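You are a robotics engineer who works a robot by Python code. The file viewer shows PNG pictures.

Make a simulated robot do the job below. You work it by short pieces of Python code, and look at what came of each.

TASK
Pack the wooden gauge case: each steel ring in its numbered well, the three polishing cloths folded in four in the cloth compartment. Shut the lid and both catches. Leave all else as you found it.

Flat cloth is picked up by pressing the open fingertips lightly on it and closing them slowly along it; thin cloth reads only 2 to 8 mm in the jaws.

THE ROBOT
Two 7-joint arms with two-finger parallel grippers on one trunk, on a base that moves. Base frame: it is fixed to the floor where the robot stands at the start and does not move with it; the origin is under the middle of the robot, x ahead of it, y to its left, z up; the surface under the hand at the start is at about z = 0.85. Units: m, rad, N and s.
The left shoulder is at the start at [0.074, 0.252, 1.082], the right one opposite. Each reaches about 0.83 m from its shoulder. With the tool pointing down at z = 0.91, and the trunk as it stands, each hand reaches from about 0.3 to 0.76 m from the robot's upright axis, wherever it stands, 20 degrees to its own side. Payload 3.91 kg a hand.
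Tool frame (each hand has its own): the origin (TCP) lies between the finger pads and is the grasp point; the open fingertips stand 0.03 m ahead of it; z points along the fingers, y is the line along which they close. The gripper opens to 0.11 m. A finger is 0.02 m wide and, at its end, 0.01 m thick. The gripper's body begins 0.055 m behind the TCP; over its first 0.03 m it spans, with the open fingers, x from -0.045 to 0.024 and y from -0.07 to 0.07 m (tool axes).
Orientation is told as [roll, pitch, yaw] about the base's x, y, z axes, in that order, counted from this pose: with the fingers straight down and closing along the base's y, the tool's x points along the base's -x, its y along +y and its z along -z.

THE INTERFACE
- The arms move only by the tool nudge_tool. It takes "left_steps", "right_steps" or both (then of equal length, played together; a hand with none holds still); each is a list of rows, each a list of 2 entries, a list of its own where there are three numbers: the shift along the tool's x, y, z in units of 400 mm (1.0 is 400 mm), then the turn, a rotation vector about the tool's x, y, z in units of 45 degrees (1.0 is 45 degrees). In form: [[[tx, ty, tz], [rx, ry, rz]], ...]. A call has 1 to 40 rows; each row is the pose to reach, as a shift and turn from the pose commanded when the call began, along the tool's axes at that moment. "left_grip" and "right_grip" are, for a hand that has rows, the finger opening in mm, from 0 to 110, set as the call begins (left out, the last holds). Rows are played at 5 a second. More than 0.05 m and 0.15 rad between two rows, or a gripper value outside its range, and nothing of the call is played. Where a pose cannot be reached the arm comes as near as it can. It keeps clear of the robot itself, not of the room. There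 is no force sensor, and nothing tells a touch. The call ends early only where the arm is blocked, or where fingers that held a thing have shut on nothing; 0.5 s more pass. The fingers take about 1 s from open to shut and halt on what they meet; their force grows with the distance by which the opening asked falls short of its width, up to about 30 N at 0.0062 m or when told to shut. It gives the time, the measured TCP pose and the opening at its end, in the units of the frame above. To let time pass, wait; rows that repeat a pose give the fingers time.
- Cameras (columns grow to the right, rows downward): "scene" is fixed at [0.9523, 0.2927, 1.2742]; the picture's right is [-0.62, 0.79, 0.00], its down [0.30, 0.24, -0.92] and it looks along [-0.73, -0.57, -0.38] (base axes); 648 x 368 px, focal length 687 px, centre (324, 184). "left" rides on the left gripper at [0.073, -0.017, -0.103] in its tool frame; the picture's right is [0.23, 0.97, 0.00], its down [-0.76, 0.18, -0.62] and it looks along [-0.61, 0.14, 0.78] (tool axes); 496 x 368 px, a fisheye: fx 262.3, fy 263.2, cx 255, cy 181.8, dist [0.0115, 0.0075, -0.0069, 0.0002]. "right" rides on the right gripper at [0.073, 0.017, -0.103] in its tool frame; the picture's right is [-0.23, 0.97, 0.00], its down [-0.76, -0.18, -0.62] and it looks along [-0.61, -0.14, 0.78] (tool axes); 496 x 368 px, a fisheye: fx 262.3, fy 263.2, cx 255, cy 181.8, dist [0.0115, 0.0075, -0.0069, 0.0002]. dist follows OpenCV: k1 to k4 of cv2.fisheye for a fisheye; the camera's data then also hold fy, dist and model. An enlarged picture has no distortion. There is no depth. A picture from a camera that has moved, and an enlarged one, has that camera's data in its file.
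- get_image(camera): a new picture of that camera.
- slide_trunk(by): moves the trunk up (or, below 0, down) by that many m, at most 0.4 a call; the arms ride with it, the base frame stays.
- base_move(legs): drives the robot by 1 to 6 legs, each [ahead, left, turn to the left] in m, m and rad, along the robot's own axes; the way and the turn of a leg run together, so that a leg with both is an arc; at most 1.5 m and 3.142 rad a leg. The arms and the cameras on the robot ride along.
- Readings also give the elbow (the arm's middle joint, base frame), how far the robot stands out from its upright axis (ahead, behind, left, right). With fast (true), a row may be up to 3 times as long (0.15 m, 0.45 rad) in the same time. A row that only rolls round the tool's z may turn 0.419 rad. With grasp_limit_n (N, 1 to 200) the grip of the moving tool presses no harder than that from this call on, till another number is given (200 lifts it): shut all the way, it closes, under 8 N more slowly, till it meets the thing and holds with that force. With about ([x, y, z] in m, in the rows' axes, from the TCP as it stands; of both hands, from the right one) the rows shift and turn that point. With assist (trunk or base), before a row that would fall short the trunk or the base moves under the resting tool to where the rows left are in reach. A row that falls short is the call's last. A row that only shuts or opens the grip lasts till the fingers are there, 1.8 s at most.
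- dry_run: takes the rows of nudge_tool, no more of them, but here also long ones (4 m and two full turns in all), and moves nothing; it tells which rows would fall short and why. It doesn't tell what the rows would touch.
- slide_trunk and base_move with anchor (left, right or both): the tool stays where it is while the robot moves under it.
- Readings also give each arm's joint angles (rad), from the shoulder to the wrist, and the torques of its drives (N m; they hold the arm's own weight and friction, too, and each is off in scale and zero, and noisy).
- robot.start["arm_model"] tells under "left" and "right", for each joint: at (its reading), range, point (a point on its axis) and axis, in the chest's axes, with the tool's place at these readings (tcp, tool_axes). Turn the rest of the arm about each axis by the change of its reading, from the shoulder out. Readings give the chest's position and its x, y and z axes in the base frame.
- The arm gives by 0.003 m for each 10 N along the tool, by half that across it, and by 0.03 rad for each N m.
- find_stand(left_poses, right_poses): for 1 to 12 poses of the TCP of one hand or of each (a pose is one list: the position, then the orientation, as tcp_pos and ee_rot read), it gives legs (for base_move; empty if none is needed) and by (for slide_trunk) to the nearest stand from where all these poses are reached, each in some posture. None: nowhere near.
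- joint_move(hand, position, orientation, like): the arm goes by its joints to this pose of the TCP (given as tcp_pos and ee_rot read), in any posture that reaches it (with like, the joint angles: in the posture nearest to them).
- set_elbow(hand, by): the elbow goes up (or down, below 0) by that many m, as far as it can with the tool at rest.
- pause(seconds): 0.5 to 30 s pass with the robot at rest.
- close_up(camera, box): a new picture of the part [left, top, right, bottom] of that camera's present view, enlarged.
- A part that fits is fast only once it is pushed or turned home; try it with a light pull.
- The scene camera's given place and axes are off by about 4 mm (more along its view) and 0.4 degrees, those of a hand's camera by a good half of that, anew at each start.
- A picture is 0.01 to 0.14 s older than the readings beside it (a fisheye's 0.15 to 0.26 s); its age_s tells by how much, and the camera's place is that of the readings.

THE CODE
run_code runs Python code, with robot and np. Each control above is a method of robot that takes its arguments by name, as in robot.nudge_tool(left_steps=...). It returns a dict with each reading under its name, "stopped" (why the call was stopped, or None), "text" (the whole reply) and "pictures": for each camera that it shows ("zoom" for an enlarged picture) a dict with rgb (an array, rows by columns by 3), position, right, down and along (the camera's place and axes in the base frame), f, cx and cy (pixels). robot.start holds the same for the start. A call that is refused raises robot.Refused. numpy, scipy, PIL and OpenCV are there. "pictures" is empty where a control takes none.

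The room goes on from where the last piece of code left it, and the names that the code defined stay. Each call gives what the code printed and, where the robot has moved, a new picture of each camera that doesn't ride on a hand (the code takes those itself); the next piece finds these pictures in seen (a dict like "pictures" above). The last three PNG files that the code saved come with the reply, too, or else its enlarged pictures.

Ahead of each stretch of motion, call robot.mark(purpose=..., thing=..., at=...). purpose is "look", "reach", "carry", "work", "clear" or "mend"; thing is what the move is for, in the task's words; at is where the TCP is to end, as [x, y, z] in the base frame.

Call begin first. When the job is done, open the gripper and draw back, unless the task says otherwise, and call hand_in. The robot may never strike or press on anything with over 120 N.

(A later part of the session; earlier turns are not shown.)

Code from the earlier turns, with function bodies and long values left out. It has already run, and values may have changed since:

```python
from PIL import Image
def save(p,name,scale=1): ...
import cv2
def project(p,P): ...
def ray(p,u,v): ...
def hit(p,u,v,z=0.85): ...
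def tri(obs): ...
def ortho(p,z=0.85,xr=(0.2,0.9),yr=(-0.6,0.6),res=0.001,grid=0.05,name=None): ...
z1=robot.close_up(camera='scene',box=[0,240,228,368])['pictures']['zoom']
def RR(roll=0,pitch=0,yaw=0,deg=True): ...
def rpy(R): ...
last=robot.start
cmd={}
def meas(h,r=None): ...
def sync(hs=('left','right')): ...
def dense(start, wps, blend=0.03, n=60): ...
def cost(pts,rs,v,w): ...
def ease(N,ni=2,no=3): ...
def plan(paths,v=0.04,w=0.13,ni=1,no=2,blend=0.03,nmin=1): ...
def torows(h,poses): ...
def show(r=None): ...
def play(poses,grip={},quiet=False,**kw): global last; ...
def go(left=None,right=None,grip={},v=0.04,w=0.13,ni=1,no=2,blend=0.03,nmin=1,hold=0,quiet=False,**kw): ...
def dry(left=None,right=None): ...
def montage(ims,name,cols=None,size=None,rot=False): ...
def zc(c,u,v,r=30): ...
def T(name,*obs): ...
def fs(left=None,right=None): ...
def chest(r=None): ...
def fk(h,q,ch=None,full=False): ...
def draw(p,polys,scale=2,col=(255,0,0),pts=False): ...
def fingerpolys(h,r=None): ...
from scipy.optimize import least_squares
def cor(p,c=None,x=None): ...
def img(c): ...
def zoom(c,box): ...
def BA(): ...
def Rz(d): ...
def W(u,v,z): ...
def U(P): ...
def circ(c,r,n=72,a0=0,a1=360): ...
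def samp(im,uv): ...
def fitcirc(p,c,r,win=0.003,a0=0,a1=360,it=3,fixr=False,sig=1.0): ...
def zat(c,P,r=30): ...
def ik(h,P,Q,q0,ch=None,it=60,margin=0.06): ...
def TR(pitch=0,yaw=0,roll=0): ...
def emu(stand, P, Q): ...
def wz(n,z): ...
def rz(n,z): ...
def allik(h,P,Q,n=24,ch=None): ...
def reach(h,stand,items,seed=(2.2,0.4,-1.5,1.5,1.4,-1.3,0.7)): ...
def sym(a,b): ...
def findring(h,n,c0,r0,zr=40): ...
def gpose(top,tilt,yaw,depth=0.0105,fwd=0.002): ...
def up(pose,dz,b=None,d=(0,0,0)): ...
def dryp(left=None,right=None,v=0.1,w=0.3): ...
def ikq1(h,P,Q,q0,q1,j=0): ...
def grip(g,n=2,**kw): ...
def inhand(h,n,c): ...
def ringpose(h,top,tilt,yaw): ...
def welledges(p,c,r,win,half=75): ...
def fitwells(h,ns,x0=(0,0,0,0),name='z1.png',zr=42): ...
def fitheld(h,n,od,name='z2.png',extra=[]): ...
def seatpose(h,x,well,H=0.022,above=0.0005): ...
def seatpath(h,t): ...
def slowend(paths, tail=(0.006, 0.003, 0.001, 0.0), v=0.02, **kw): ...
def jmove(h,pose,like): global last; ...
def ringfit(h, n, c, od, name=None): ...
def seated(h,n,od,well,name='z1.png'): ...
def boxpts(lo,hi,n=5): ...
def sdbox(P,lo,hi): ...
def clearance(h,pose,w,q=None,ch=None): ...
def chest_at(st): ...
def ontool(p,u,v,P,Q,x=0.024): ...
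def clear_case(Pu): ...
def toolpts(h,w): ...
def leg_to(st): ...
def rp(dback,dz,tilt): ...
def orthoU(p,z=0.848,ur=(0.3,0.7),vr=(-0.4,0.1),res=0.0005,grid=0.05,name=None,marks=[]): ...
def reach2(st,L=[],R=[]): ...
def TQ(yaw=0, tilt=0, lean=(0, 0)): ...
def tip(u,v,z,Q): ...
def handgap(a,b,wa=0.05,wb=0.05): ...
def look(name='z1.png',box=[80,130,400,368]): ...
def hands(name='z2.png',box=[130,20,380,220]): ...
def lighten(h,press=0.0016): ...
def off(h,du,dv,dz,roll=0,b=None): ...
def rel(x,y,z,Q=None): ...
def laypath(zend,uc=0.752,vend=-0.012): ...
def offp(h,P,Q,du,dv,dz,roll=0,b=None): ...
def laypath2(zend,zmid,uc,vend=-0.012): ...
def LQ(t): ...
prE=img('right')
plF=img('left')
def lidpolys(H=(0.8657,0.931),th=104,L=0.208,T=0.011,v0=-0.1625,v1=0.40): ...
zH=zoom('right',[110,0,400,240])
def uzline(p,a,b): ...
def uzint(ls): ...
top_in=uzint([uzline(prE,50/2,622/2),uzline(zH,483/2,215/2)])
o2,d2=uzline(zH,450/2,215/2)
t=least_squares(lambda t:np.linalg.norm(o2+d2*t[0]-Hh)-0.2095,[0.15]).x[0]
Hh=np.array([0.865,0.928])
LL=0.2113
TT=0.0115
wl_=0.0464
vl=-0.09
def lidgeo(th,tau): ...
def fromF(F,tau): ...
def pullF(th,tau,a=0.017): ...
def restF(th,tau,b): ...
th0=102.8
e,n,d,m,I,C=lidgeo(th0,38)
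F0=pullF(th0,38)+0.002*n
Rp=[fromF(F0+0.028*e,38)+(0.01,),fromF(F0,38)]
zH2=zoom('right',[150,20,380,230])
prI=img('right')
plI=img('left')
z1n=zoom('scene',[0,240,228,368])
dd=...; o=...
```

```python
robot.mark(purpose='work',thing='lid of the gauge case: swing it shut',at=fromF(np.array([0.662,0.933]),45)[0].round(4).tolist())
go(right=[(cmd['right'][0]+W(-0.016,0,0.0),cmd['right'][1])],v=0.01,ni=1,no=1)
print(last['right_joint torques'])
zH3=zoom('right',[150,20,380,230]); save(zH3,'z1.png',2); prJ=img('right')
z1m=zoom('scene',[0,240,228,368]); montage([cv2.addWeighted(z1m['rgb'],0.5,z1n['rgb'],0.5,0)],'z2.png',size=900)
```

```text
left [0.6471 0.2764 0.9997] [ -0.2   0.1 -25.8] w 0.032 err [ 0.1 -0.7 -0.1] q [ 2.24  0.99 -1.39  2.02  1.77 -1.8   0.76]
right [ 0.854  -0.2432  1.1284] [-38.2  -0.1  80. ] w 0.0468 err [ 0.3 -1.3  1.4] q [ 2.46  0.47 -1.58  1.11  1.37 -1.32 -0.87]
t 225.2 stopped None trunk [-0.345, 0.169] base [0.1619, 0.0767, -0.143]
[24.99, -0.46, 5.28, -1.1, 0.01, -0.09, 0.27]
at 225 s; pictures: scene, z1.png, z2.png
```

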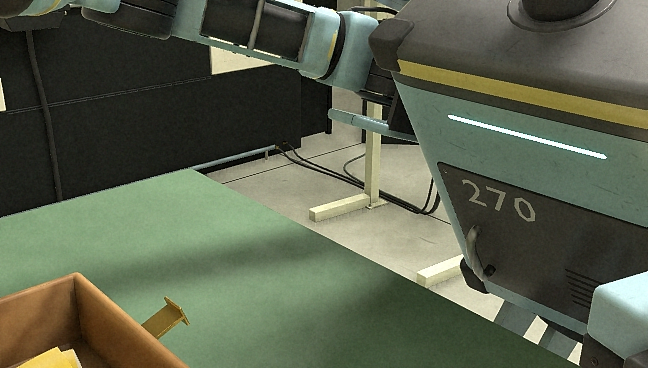

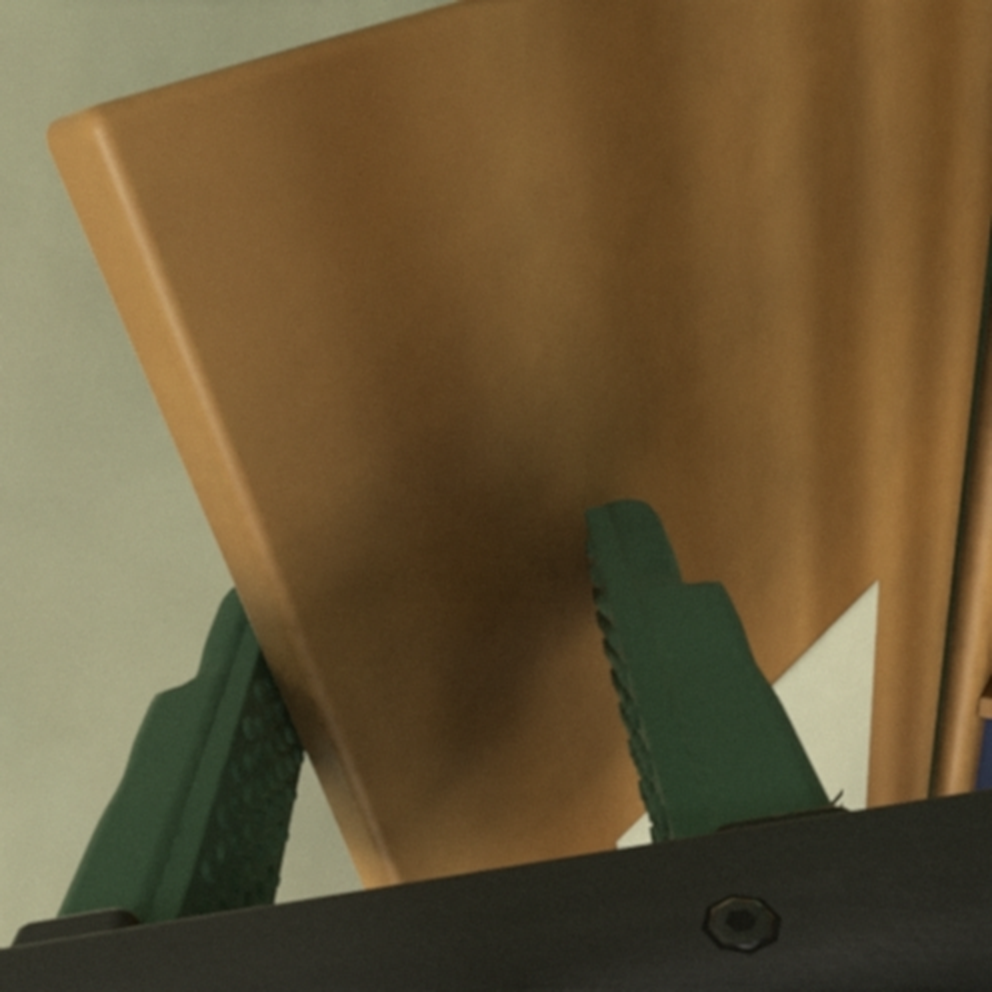

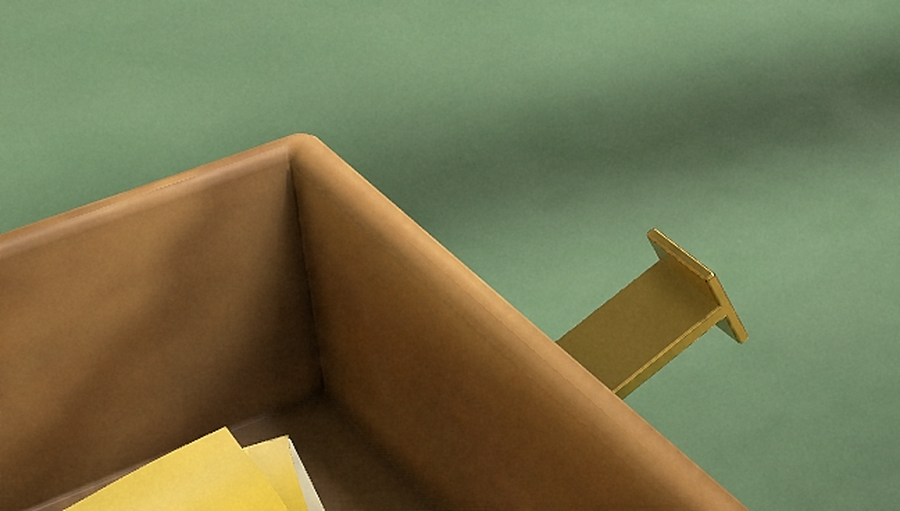

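```python
P,Q=meas('right'); w=last['right_gripper_width']; padtip=U(P+Q@[0,-w/2,0.03])[[0,2]]; dd_=U(Q[:,2])[[0,2]]
o,r_=uzline(zH3,234/2,586/2); sol=np.linalg.solve(np.stack([r_,dd_],1),padtip-o); Cn=o+r_*sol[0]; print('C',Cn,'overlap',sol[1])
zo=cor(z1); 
for nm,(a0,a1),z in (('catch',((732/1.5,243/1.5),(653*0.72,229*0.72)),0.9244),('corner',((358/1.5,139/1.5),(303*0.72,134*0.72)),0.924)):
    print(nm,U(hit(z1m,*a1,z)-hit(zo,*a0,z)))
# hinge gap and front rim in this arm's frame
for nm,pp_,(a_,b_) in (('gap before',zH,(915,400)),('gap now',zH3,(955,600))):
    print(nm,U(hit(pp_,a_/2,b_/2,0.928)))
save(prJ,'r.png',2)
```

```text
C [0.90917307 1.13331127] overlap 0.017826229565011367
catch [ 0.005374   -0.00239266  0.        ]
corner [ 0.00660146 -0.00226952  0.        ]
gap before [ 0.87194027 -0.05416062  0.928     ]
gap now [0.86531929 0.00883515 0.928     ]
at 225 s; pictures: r.png
```

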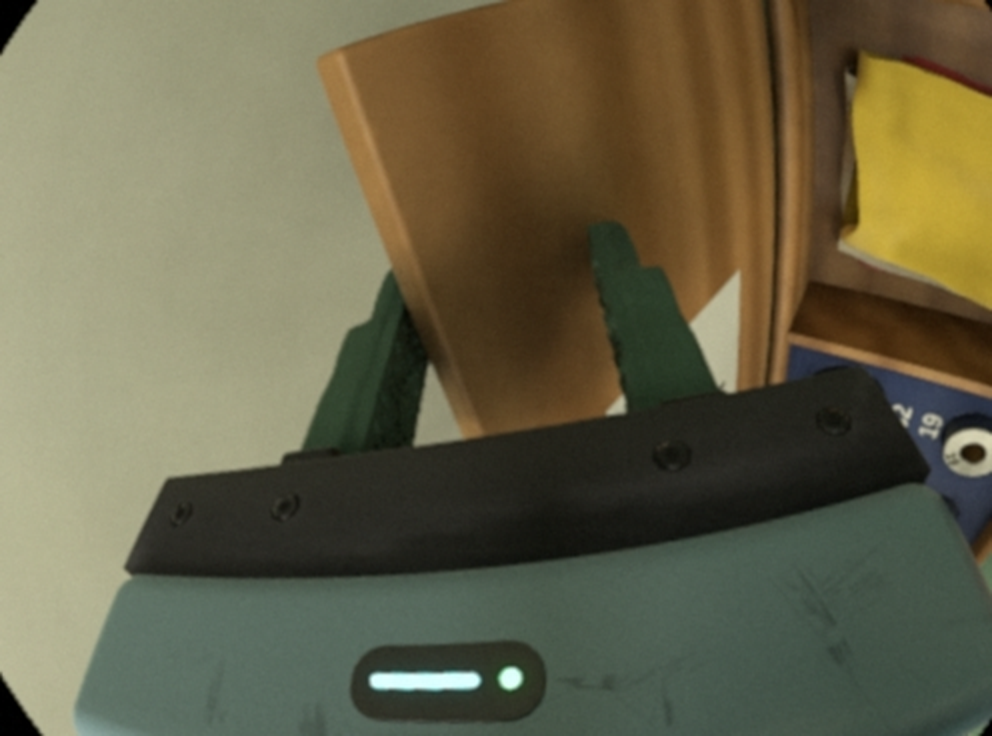

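```python
print(Hh,LL,TT,wl_,vl)
show()
save(img('scene'),'s.png',2)
save(img('right'),'r.png',2)
save(img('left'),'l.png',2)
```

```text
[0.865 0.928] 0.2113 0.0115 0.0464 -0.09
left [0.6471 0.2764 0.9997] [ -0.2   0.1 -25.8] w 0.032 err [ 0.1 -0.7 -0.1] q [ 2.24  0.99 -1.39  2.02  1.77 -1.8   0.76]
right [ 0.854  -0.2432  1.1284] [-38.2  -0.1  80. ] w 0.0468 err [ 0.3 -1.3  1.4] q [ 2.46  0.47 -1.58  1.11  1.37 -1.32 -0.87]
t 225.2 stopped None trunk [-0.345, 0.169] base [0.1619, 0.0767, -0.143]
at 225 s; pictures: s.png, r.png, l.png
```

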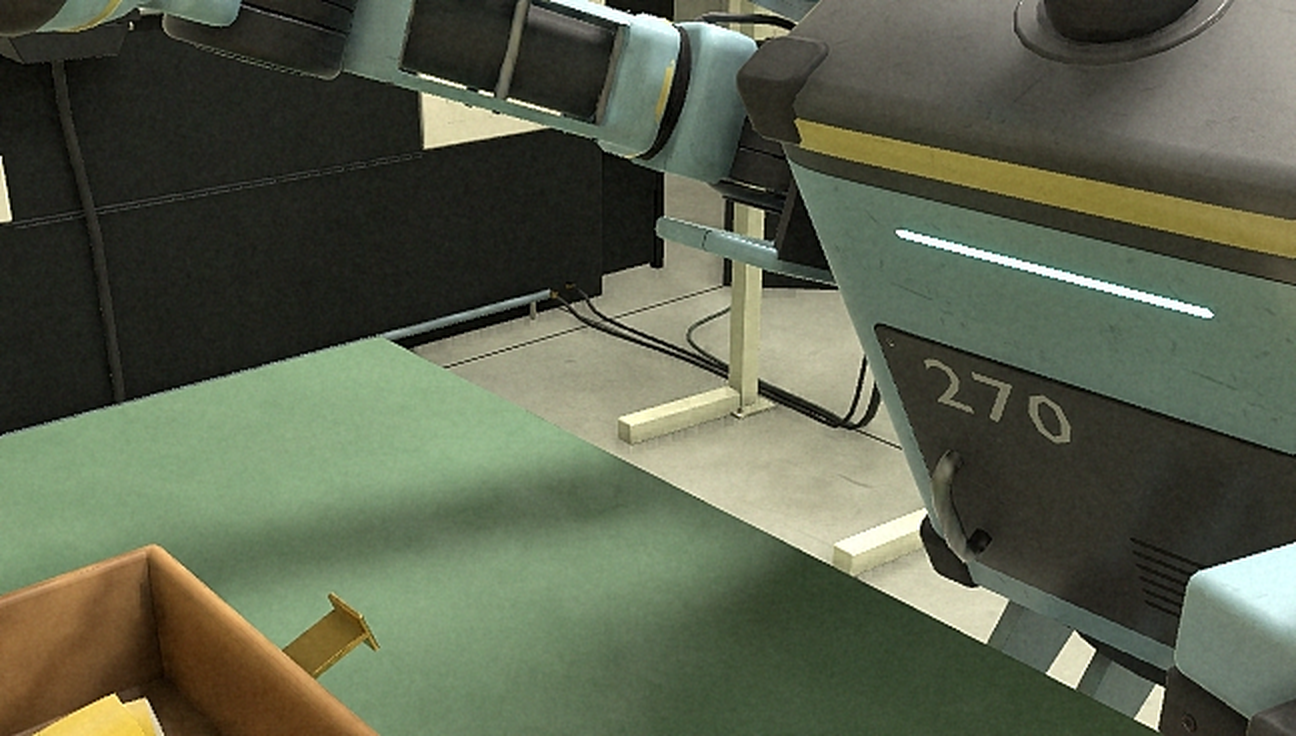

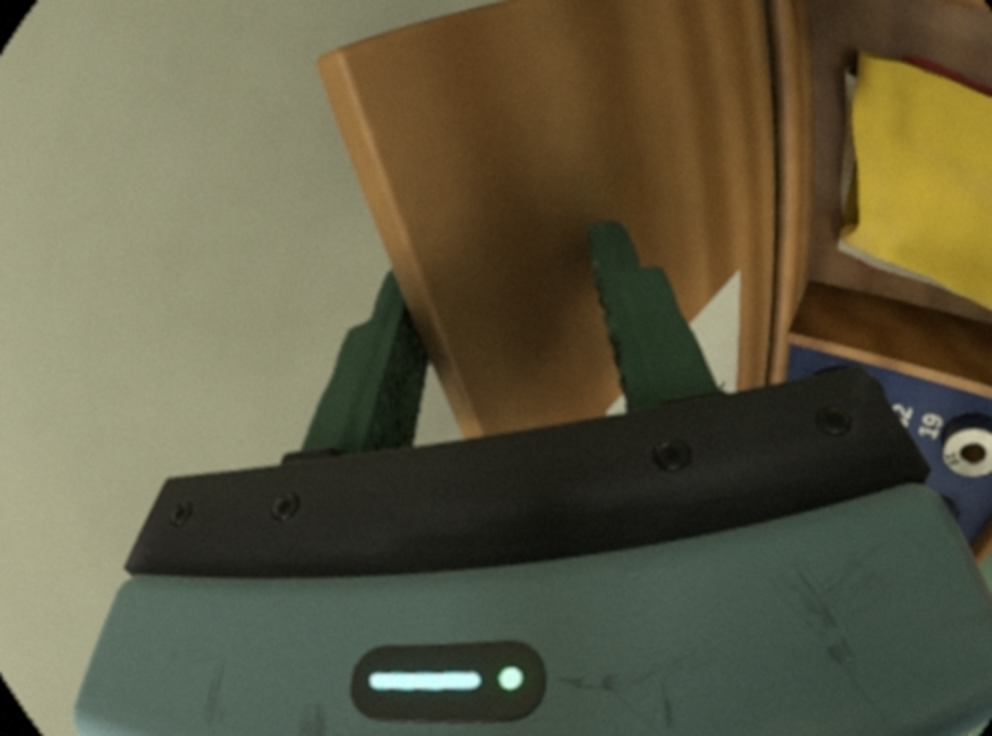

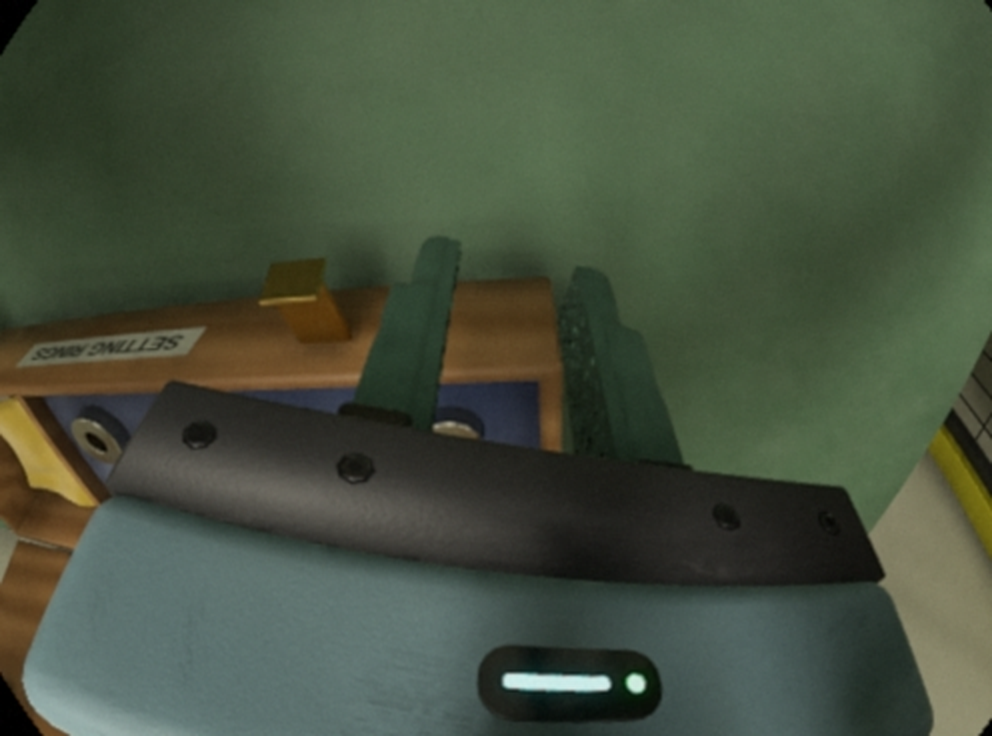

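```python
Hh=np.array([0.870,0.928]); LL=0.209
P0,Q0=cmd['right']; c=U(P0+0.03*Q0[:,2]); print('tip centre',c)
s=np.radians(38); Fnow=np.array([c[0],c[2]])-wl_/2*np.array([np.cos(s),np.sin(s)]); print('Fnow',Fnow,'pull',[ (th,np.round(pullF(th,38,0.018),4)) for th in (96,97,98)])
def lidF(th):
    tau=np.interp(th,[0,45,88,100],[45,43,38,38])
    b=np.interp(th,[0,3,5,10,25,45,70,88],[0.002,0.004,0.008,0.015,0.024,0.030,0.034,0.036])
    k=np.clip((90-th)/22,0,1); k=k*k*(3-2*k)
    return (1-k)*pullF(th,tau,0.018)+k*restF(th,tau,b),tau
def play_range(F,tau):
    # lid angles that fit between the fingers
    s=np.radians(tau); d=np.array([np.sin(s),-np.cos(s)]); m=np.array([np.cos(s),np.sin(s)])
    pts=[]
    for a in np.linspace(0,0.07,36):
        pts+= [F-a*d,F-a*d-0.01*m,F+wl_*m-a*d,F+(wl_+0.01)*m-a*d]
    pts=np.array(pts); ok=[]
    for t in np.arange(0,101,0.25):
        e,n,_,_,I,C=lidgeo(t,tau); x=(pts-Hh)@e; y=(pts-Hh)@n
        ins=((x<LL)&(y>0.0003)&(y<TT-0.0003)).any()
        yI=(I-F)@m; yC=(C-F)@m
        if not ins and yI>-0.001 and yC<wl_+0.001: ok.append(t)
    return (min(ok),max(ok)) if ok else None
ths=list(np.arange(94,11,-2.0))
for th in ths[::2]+[12,8,5,3]:
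    F,tau=lidF(th); e,n,d,m,I,C=lidgeo(th,tau)
    print(th,np.round(F,4),round(tau,1),play_range(F,tau),'overlap near %.1f far %.1f'%((F-I)@d*1000,(F-C)@d*1000))
arc=[fromF(*lidF(th))+(0.002,) for th in ths]
print(dryp(right=arc,v=0.03))
```

```text
tip centre [ 0.90116211 -0.09        1.10337862]
Fnow [0.88288026 1.08909528] pull [(96, array([0.8778, 1.0919])), (97, array([0.8814, 1.0913])), (98, array([0.885 , 1.0906]))]
94.0 [0.8706 1.0929] 38.0 (np.float64(90.25), np.float64(94.25)) overlap near 25.7 far 18.0
90.0 [0.856  1.0942] 38.0 (np.float64(85.25), np.float64(90.25)) overlap near 25.1 far 18.0
86.0 [0.843 1.095] 38.2 (np.float64(80.75), np.float64(86.75)) overlap near 24.9 far 18.4
82.0 [0.8329 1.0955] 38.7 (np.float64(77.5), np.float64(83.75)) overlap near 25.8 far 20.0
78.0 [0.8249 1.0954] 39.2 (np.float64(75.0), np.float64(81.75)) overlap near 27.7 far 22.4
74.0 [0.8177 1.0945] 39.6 (np.float64(72.5), np.float64(79.75)) overlap near 29.9 far 25.3
70.0 [0.8096 1.0923] 40.1 (np.float64(69.75), np.float64(77.25)) overlap near 31.7 far 27.7
66.0 [0.7986 1.0885] 40.6 (np.float64(66.0), np.float64(73.75)) overlap near 32.0 far 28.7
62.0 [0.7872 1.0836] 41.0 (np.float64(62.0), np.float64(70.25)) overlap near 31.9 far 29.3
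58.0 [0.7762 1.078 ] 41.5 (np.float64(58.0), np.float64(66.5)) overlap near 31.6 far 29.7
54.0 [0.7656 1.0716] 42.0 (np.float64(54.0), np.float64(63.0)) overlap near 31.3 far 30.1
50.0 [0.7555 1.0645] 42.4 (np.float64(50.0), np.float64(59.25)) overlap near 30.8 far 30.3
46.0 [0.7453 1.0562] 42.9 (np.float64(46.0), np.float64(55.5)) overlap near 30.2 far 30.4
42.0 [0.7346 1.0466] 43.1 (np.float64(42.0), np.float64(51.5)) overlap near 29.1 far 30.1
38.0 [0.7244 1.0364] 43.3 (np.float64(38.0), np.float64(47.5)) overlap near 27.9 far 29.6
34.0 [0.7151 1.0255] 43.5 (np.float64(34.0), np.float64(43.25)) overlap near 26.7 far 29.2
30.0 [0.7066 1.0141] 43.7 (np.float64(30.0), np.float64(38.5)) overlap near 25.5 far 28.7
26.0 [0.699  1.0021] 43.8 (np.float64(26.0), np.float64(33.75)) overlap near 24.3 far 28.3
22.0 [0.6916 0.9903] 44.0 (np.float64(22.0), np.float64(29.25)) overlap near 22.2 far 26.9
18.0 [0.685  0.9784] 44.2 (np.float64(17.75), np.float64(24.75)) overlap near 19.8 far 25.2
14.0 [0.6794 0.9661] 44.4 (np.float64(13.75), np.float64(20.25)) overlap near 17.4 far 23.4
12 [0.6769 0.9599] 44.5 (np.float64(12.0), np.float64(18.0)) overlap near 16.2 far 22.6
8 [0.6716 0.9484] 44.6 (np.float64(8.0), np.float64(14.0)) overlap near 12.2 far 19.2
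5 [0.6674 0.9405] 44.8 (np.float64(5.0), np.float64(11.25)) overlap near 8.0 far 15.4
3 [0.6641 0.9361] 44.9 (np.float64(3.0), np.float64(9.5)) overlap near 4.0 far 11.7
every row is in reach
at 225 s; pictures: scene
```

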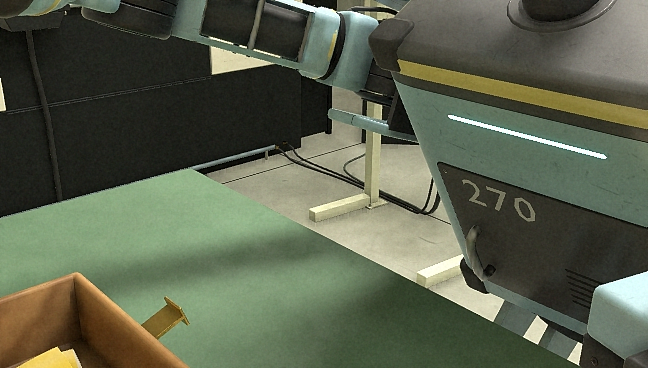

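```python
robot.mark(purpose='work',thing='lid of the gauge case',at=[float(x) for x in arc[-1][0]])
go(right=arc,v=0.02,ni=2,no=3,blend=0.002)
save(img('right'),'r.png',2); save(img('left'),'l.png',2)
look('z1.png',[0,150,330,368])
```

```text
left [0.6468 0.2762 1.    ] [ -0.2   0.1 -25.8] w 0.032 err [-0.2 -0.9  0.2] q [ 2.24  0.99 -1.39  2.02  1.77 -1.8   0.76]
right [ 0.6461 -0.206   0.9963] [-44.1   0.1  79.8] w 0.0468 err [-0.5 -0.6 -1.3] q [ 2.39  0.92 -1.7   2.28  0.99 -1.41 -0.11]
t 229.0 stopped None trunk [-0.345, 0.169] base [0.1618, 0.0767, -0.143]
at 229 s; pictures: scene, r.png, l.png, z1.png
```

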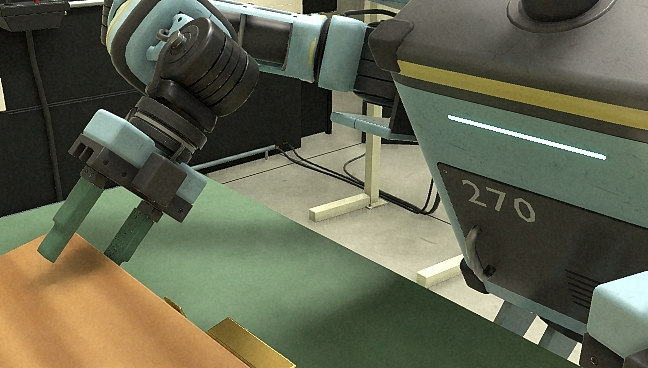

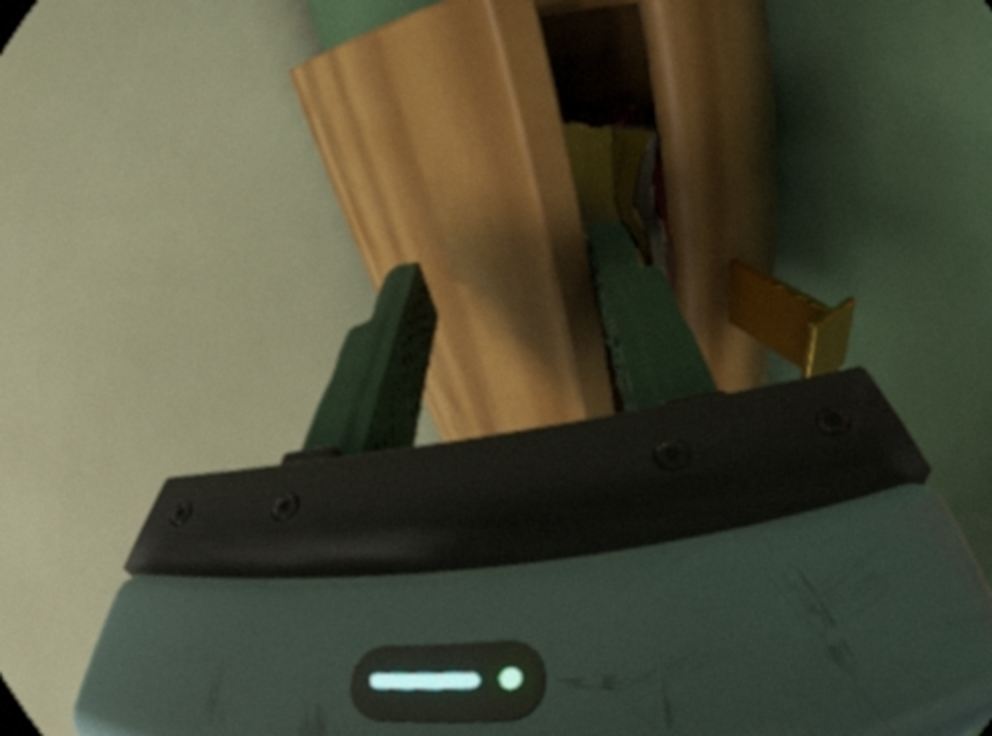

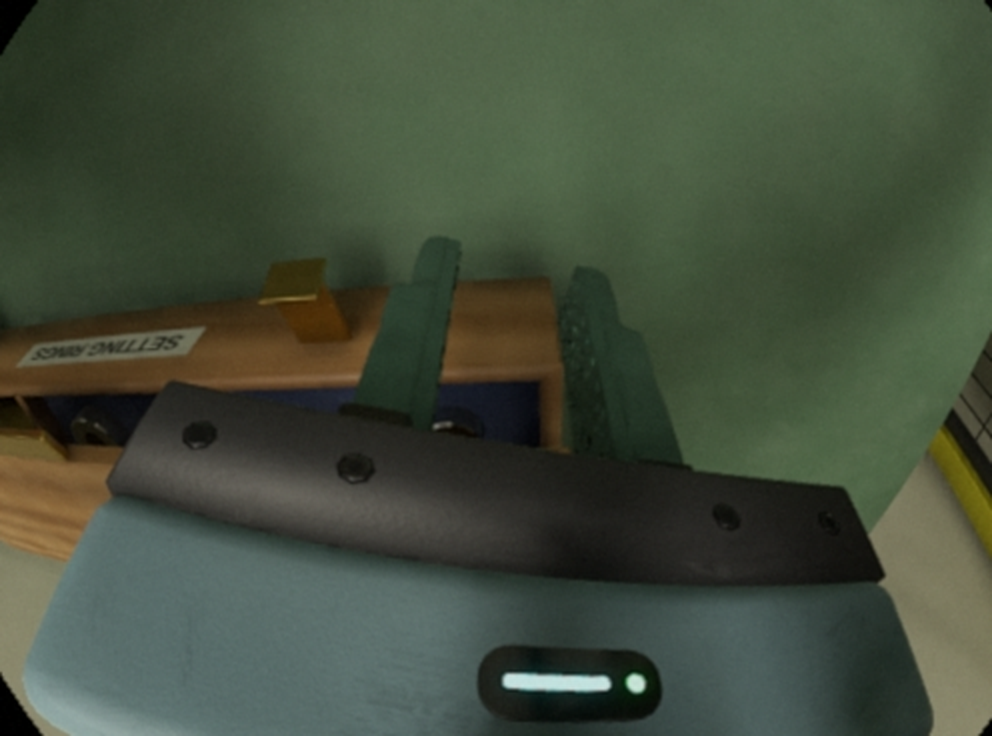

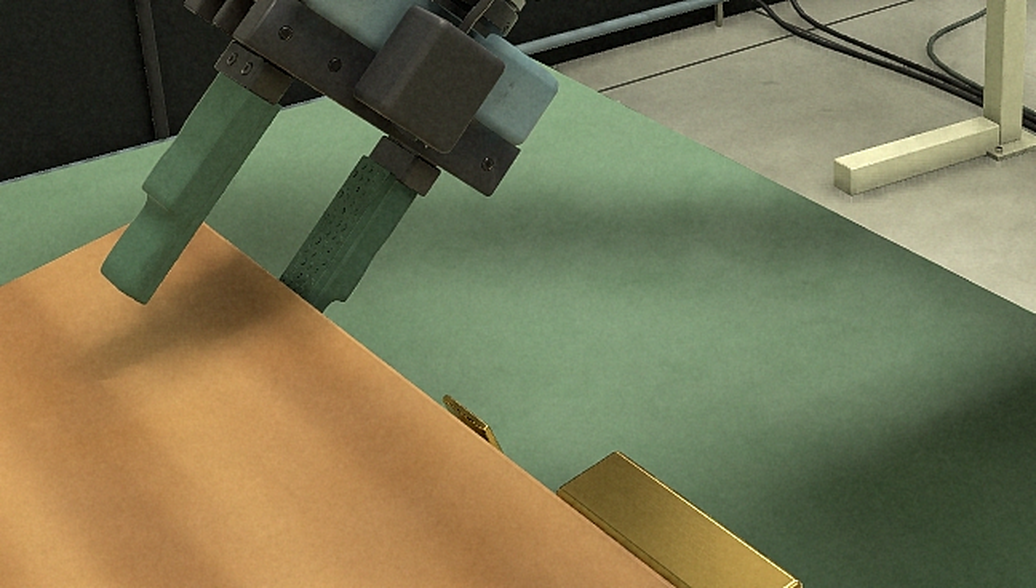

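```python
zr=zoom('right',[220,0,440,200]); zs=zoom('scene',[0,200,228,368])
e,n,d,m,I,C=lidgeo(12,44.5)
def ln(uz,v0=-0.16,v1=0.05): return [W(uz[0],v,uz[1]) for v in np.linspace(v0,v1,12)]
save(zr,'z1.png',2); save(zs,'z2.png',1.8)
print(zr['rgb'].shape,zs['rgb'].shape)
```

```text
(496, 496, 3) (368, 648, 3)
at 229 s; pictures: z1.png, z2.png
```

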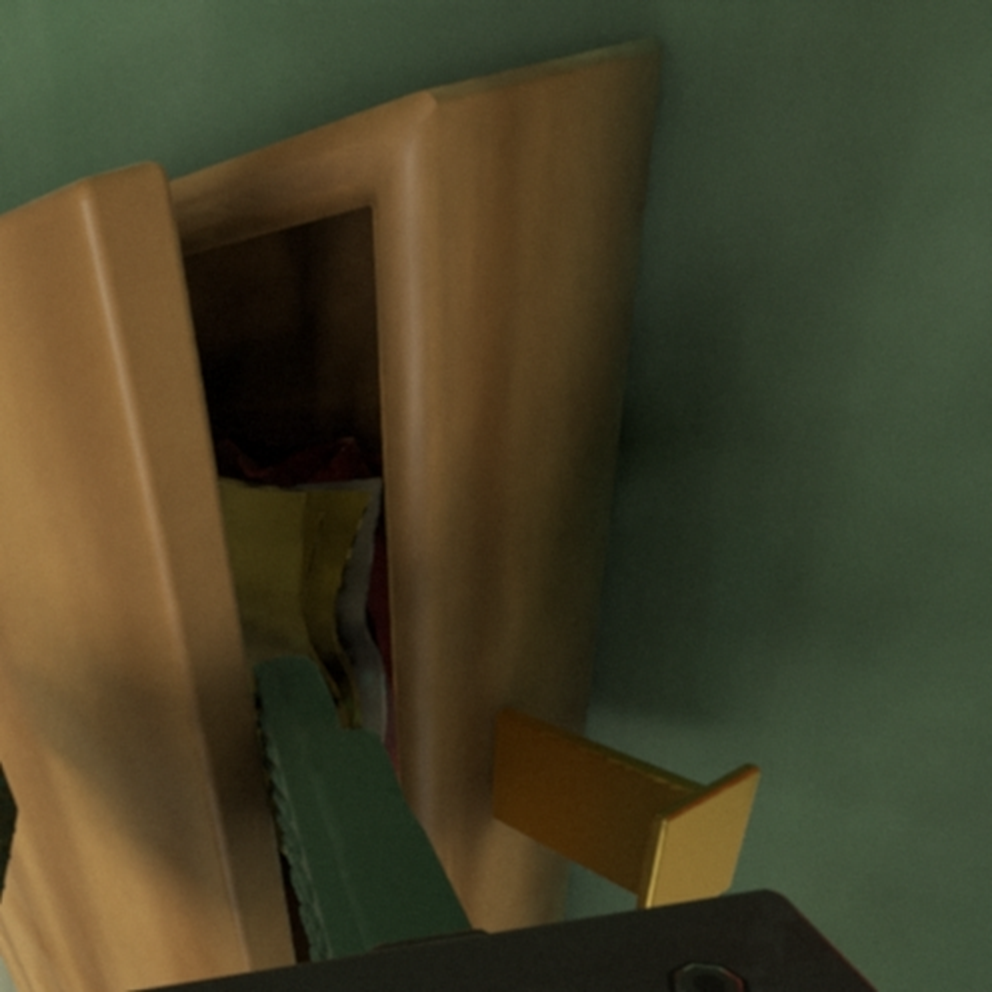

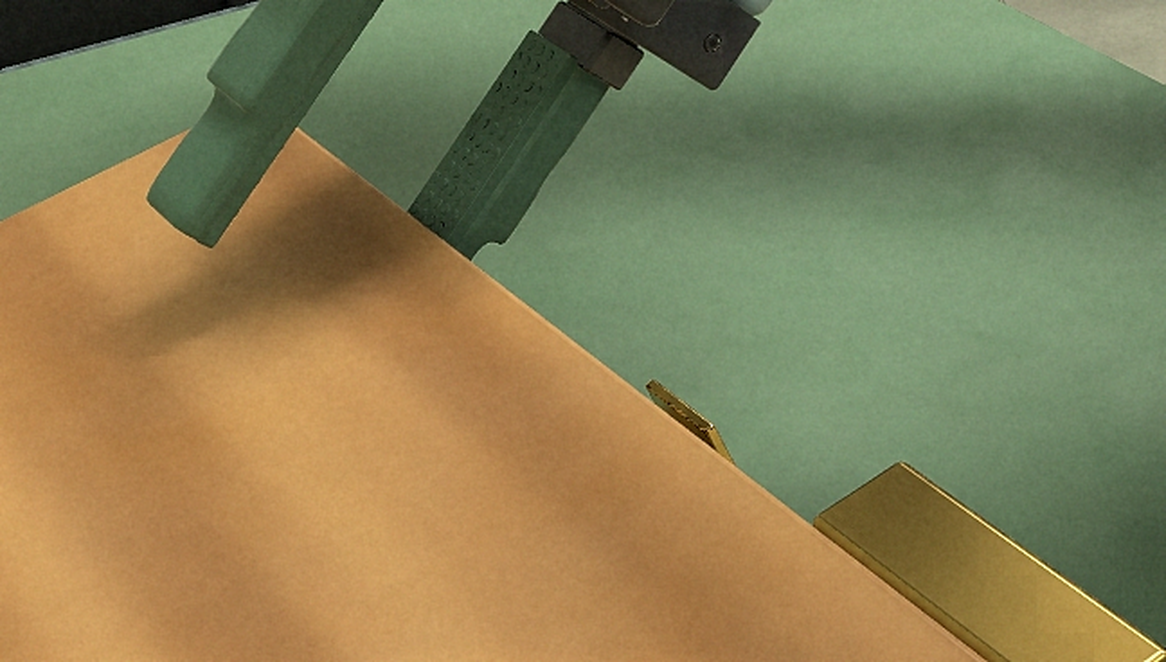

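```python
lC=uzline(zr,160/2,560/2); lI=uzline(zr,228/2,560/2); lW=uzline(zr,430/2,560/2); lWi=uzline(zr,384/2,560/2); lB=uzline(zr,610/2,560/2)
sC=uzline(zs,471/1.8,259/1.8)
print('C',uzint([lC,sC]),'pred',C)
def atz(l,z): o,d=l; return o+d*(z-o[1])/d[1]
def atu(l,u): o,d=l; return o+d*(u-o[0])/d[0]
print('I line at z pred',atz(lI,I[1]),'pred',I)
print('wall outer top at .926',atz(lW,0.926),'inner',atz(lWi,0.926),'bottom at .852',atz(lB,0.852))
print('pivot at u .659',atu(uzline(zr,495/2,770/2),0.659))
print('hook tip',uzint([uzline(zr,655/2,860/2),uzline(zs,684/1.8,402/1.8)]))
X,r_=tri([(zr,664/2,818/2),(zs,652/1.8,380/1.8)]); print('hook right corner',U(X),r_)
lt=uzline(zr,742/2,830/2); print('tab line',[np.round(atz(lt,z),4) for z in (0.900,0.903,0.906)])
print(meas('right')[0],U(meas('right')[0]+0.03*meas('right')[1][:,2]),U(cmd['right'][0]+0.03*cmd['right'][1][:,2]))
```

```text
C [0.66772785 0.9795471 ] pred [0.66795814 0.98270224]
I line at z pred [0.66329629 0.97145354] pred [0.66556715 0.97145354]
wall outer top at .926 [0.65918192 0.926     ] inner [0.66791736 0.926     ] bottom at .852 [0.65561303 0.852     ]
pivot at u .659 [0.659      0.89795624]
hook tip [0.61864855 0.92128425]
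hook right corner [ 0.61944985 -0.06405803  0.92341186] [array([-4. , -2.7]), array([ 3.5, -0.8])]
tab line [array([0.6105, 0.9   ]), array([0.61 , 0.903]), array([0.6096, 0.906 ])]
[ 0.6461 -0.206   0.9963] [ 0.69293962 -0.09078754  0.97476272] [ 0.69347203 -0.09        0.97614375]
at 229 s; pictures: none, as the robot has not moved
```

```python
Fs=[(0.6716,0.9490),(0.6672,0.9412),(0.6640,0.9368),(0.6620,0.9343),(0.6585,0.9318),(0.646,0.930)]
pth=[fromF(np.array(F),45)+(0.002,) for F in Fs]
po=plan({'right':pth},v=0.006,ni=1,no=1,blend=0.002); print(len(po['right']))
robot.mark(purpose='work',thing='lid of the gauge case',at=[float(x) for x in pth[-1][0]])
play(po)
save(img('right'),'r.png',2); save(img('left'),'l.png',2)
zr=zoom('right',[200,20,420,220]); save(zr,'z1.png',2)
```

```text
9
left [0.6469 0.2762 0.9998] [ -0.2   0.1 -25.8] w 0.032 err [-0.1 -0.9  0. ] q [ 2.24  0.99 -1.39  2.02  1.77 -1.8   0.76]
right [ 0.6162 -0.2013  0.968 ] [-44.9   0.1  79.8] w 0.0464 err [ 0.4 -1.3  0.4] q [ 2.33  0.95 -1.73  2.41  0.88 -1.45 -0.01]
t 231.0 stopped None trunk [-0.345, 0.169] base [0.1618, 0.0767, -0.143]
at 231 s; pictures: scene, r.png, l.png, z1.png
```

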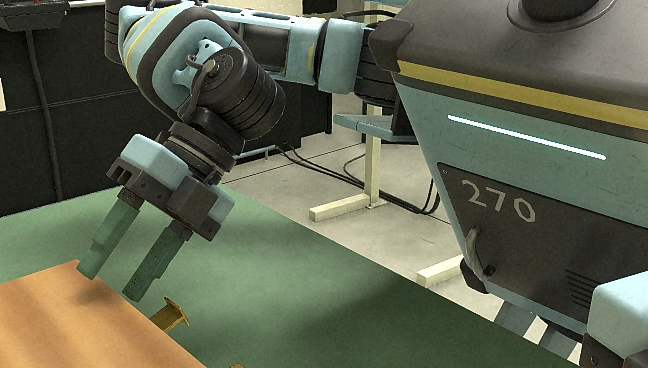

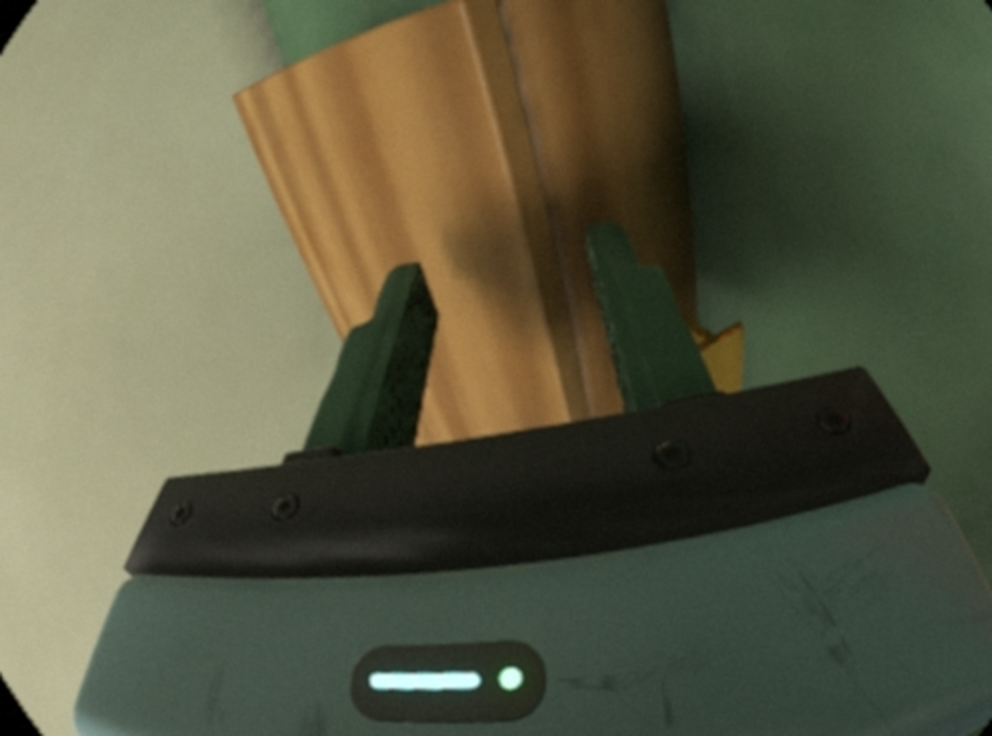

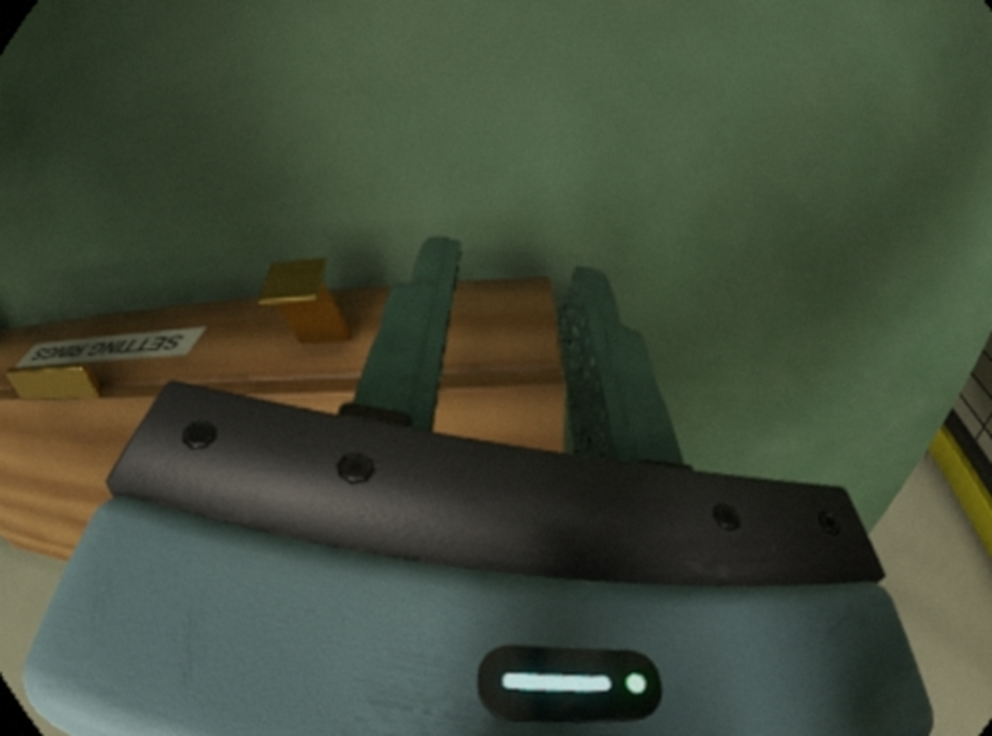

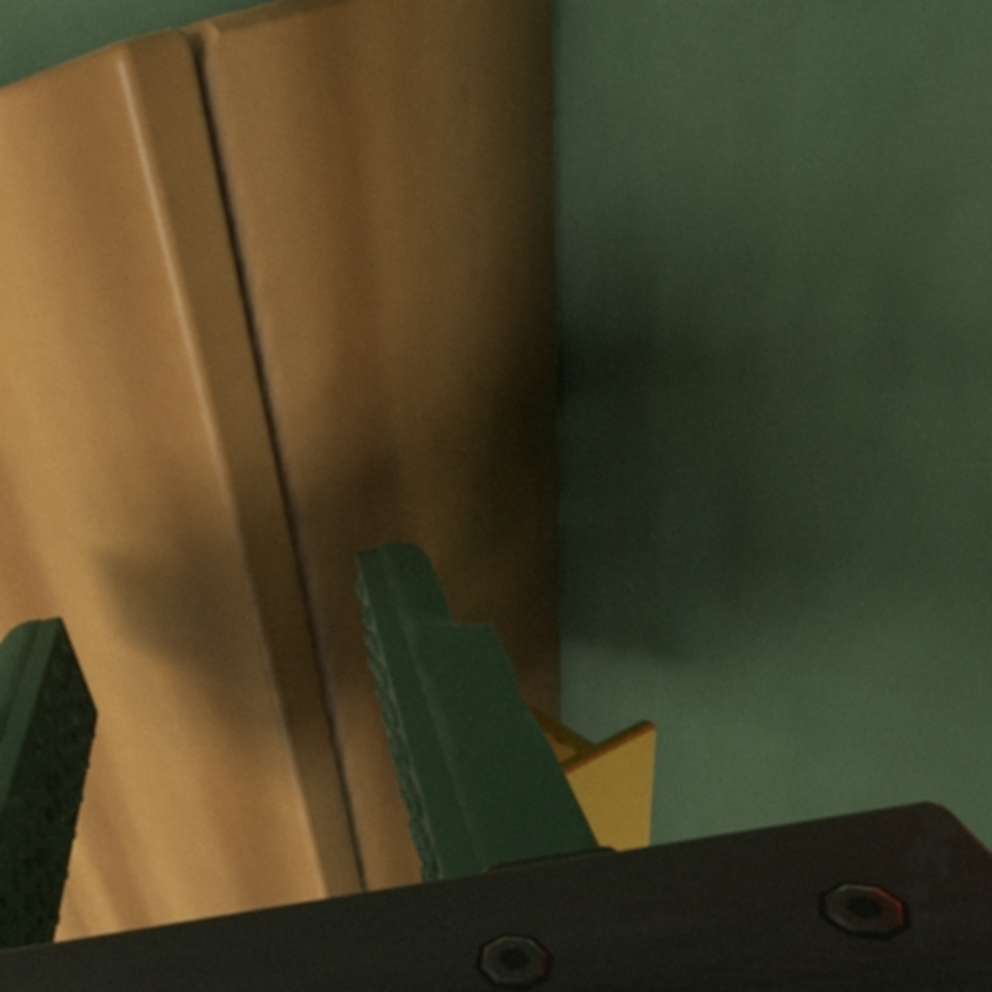

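```python
lt2=uzline(zr,653/2,780/2)
print('tab end',uzint([lt,lt2]))
zs=zoom('scene',[110,260,230,368]); save(zs,'z2.png',1.8)
print('seam at u .659',atu(uzline(zr,275/2,440/2),0.659),'top edge',atu(uzline(zr,215/2,440/2),0.660),'bottom',atz(uzline(zr,560/2,440/2),0.852))
zl=zoom('left',[100,100,200,200]); save(zl,'z1.png',2)
```

```text
tab end [0.61082116 0.89768003]
seam at u .659 [0.659      0.92684112] top edge [0.66       0.93769329] bottom [0.65419597 0.852     ]
at 231 s; pictures: z2.png, z1.png
```

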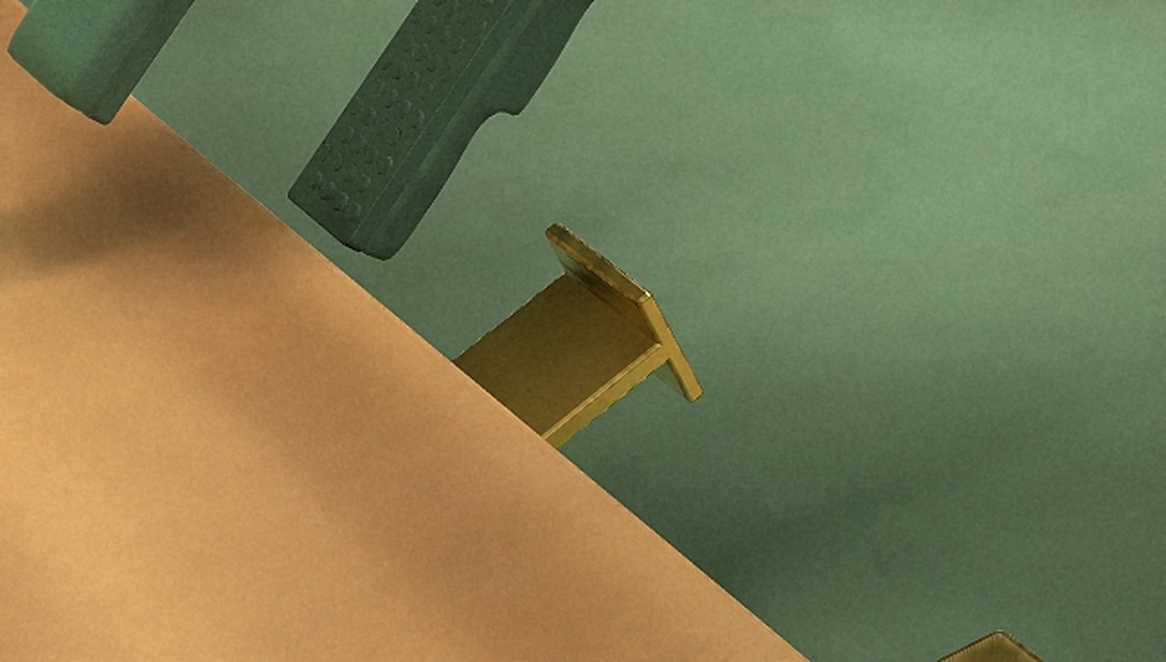

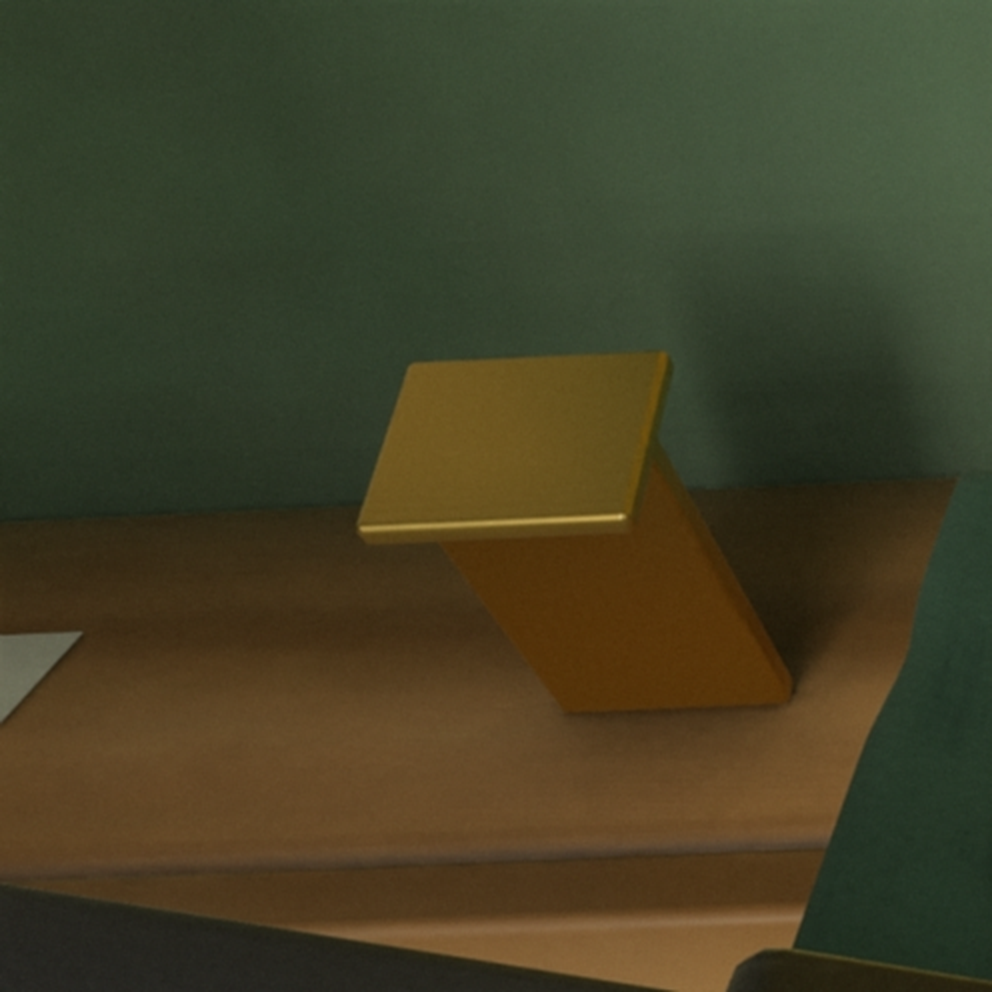

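```python
st_=uzline(zs,703/1.8,393/1.8); print('tab',uzint([st_,lt]),uzint([st_,lt2]),uzint([st_,lt,lt2]))
for nm,(a,b) in dict(hookL=(653,294),tabL=(703,393),hookR=(558,224)).items():
    print(nm,[np.round(U(hit(zs,a/1.8,b/1.8,z)),4) for z in ((0.921,0.923) if nm[0]=='h' else (0.900,0.902))])
# left catch from the left camera
for nm,(a,b),z in (('hookR',(360,525),0.919),('hookL',(630,516),0.919),('tabR',(410,364),0.898),('tabL',(668,352),0.898),('pivR',(566,712),0.894),('pivL',(790,700),0.894),('seam',(600,855),0.923),('top',(600,921),0.934),('bottom',(800,485),0.849)):
    print(nm,np.round(U(hit(zl,a/2,b/2,z)),4))
Pv=np.array([0.6565,0.8965]); Tb=np.array([0.610,0.9015])
def tabat(Pv,Tb,dphi):
    r=Tb-Pv; a=np.radians(dphi); return Pv+np.array([r[0]*np.cos(a)+r[1]*np.sin(a),-r[0]*np.sin(a)+r[1]*np.cos(a)])
def paddle(T,tau,v,b=0.010,gap=0.0,half=0.010,Qf=LQ):
    s=np.radians(tau); d=np.array([np.sin(s),-np.cos(s)]); m=np.array([np.cos(s),np.sin(s)])
    c=T+b*d-(half+gap)*m; return tip(c[0],v,c[1],Qf(tau))
print([np.round(tabat(Pv,Tb,a),4) for a in (0,20,40,60,70)])
for t0,t1 in ((45,45),(45,25),(35,25)):
    pre=paddle(Tb,t0,-0.05,gap=0.006)
    arc=[paddle(tabat(Pv,Tb,a),np.interp(a,[0,70],[t0,t1]),-0.05) for a in range(0,71,10)]
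    print(t0,t1,dryp(right=[pre]+arc,v=0.03))
hold=tip(0.725,0.14,0.930,TQ(0,0))
print(dryp(left=[up(hold,0.04),hold]), handgap(hold,arc[-1][:2],0.0,0.0),handgap(hold,pre[:2],0.0,0.0))
```

```text
tab [0.6106127  0.89910095] [0.61036295 0.89876279] [0.61048064 0.89883903]
hookL [array([ 0.6183, -0.0401,  0.921 ]), array([ 0.6198, -0.0373,  0.923 ])]
tabL [array([ 0.6113, -0.0402,  0.9   ]), array([ 0.6128, -0.0375,  0.902 ])]
hookR [array([ 0.6189, -0.0674,  0.921 ]), array([ 0.6204, -0.0645,  0.923 ])]
hookR [0.6199 0.2722 0.919 ]
hookL [0.6201 0.3002 0.919 ]
tabR [0.6125 0.2718 0.898 ]
tabL [0.6123 0.3001 0.898 ]
pivR [0.6622 0.2721 0.894 ]
pivL [0.6617 0.3005 0.894 ]
seam [0.6616 0.2859 0.923 ]
top [0.6618 0.2893 0.934 ]
bottom [0.6569 0.2919 0.849 ]
[array([0.61  , 0.9015]), array([0.6145, 0.9171]), array([0.6241, 0.9302]), array([0.6376, 0.9393]), array([0.6453, 0.9419])]
45 45 right hand would fall short: row 3, 4 (row 3: joint 4 at its end (1 is at the shoulder); short by 0.009 m and 0.0 rad; another posture of the arm reaches the last pose; with assist the robot looks for a place from which the rows are in reach)
45 25 right hand would fall short: row 3 (row 3: joint 4 at its end (1 is at the shoulder); short by 0.015 m and 0.0 rad; another posture of the arm reaches the last pose; with assist the robot looks for a place from which the rows are in reach)
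35 25 every row is in reach
every row is in reach 0.10973127043593262 0.142888619497092
at 231 s; pictures: scene
```

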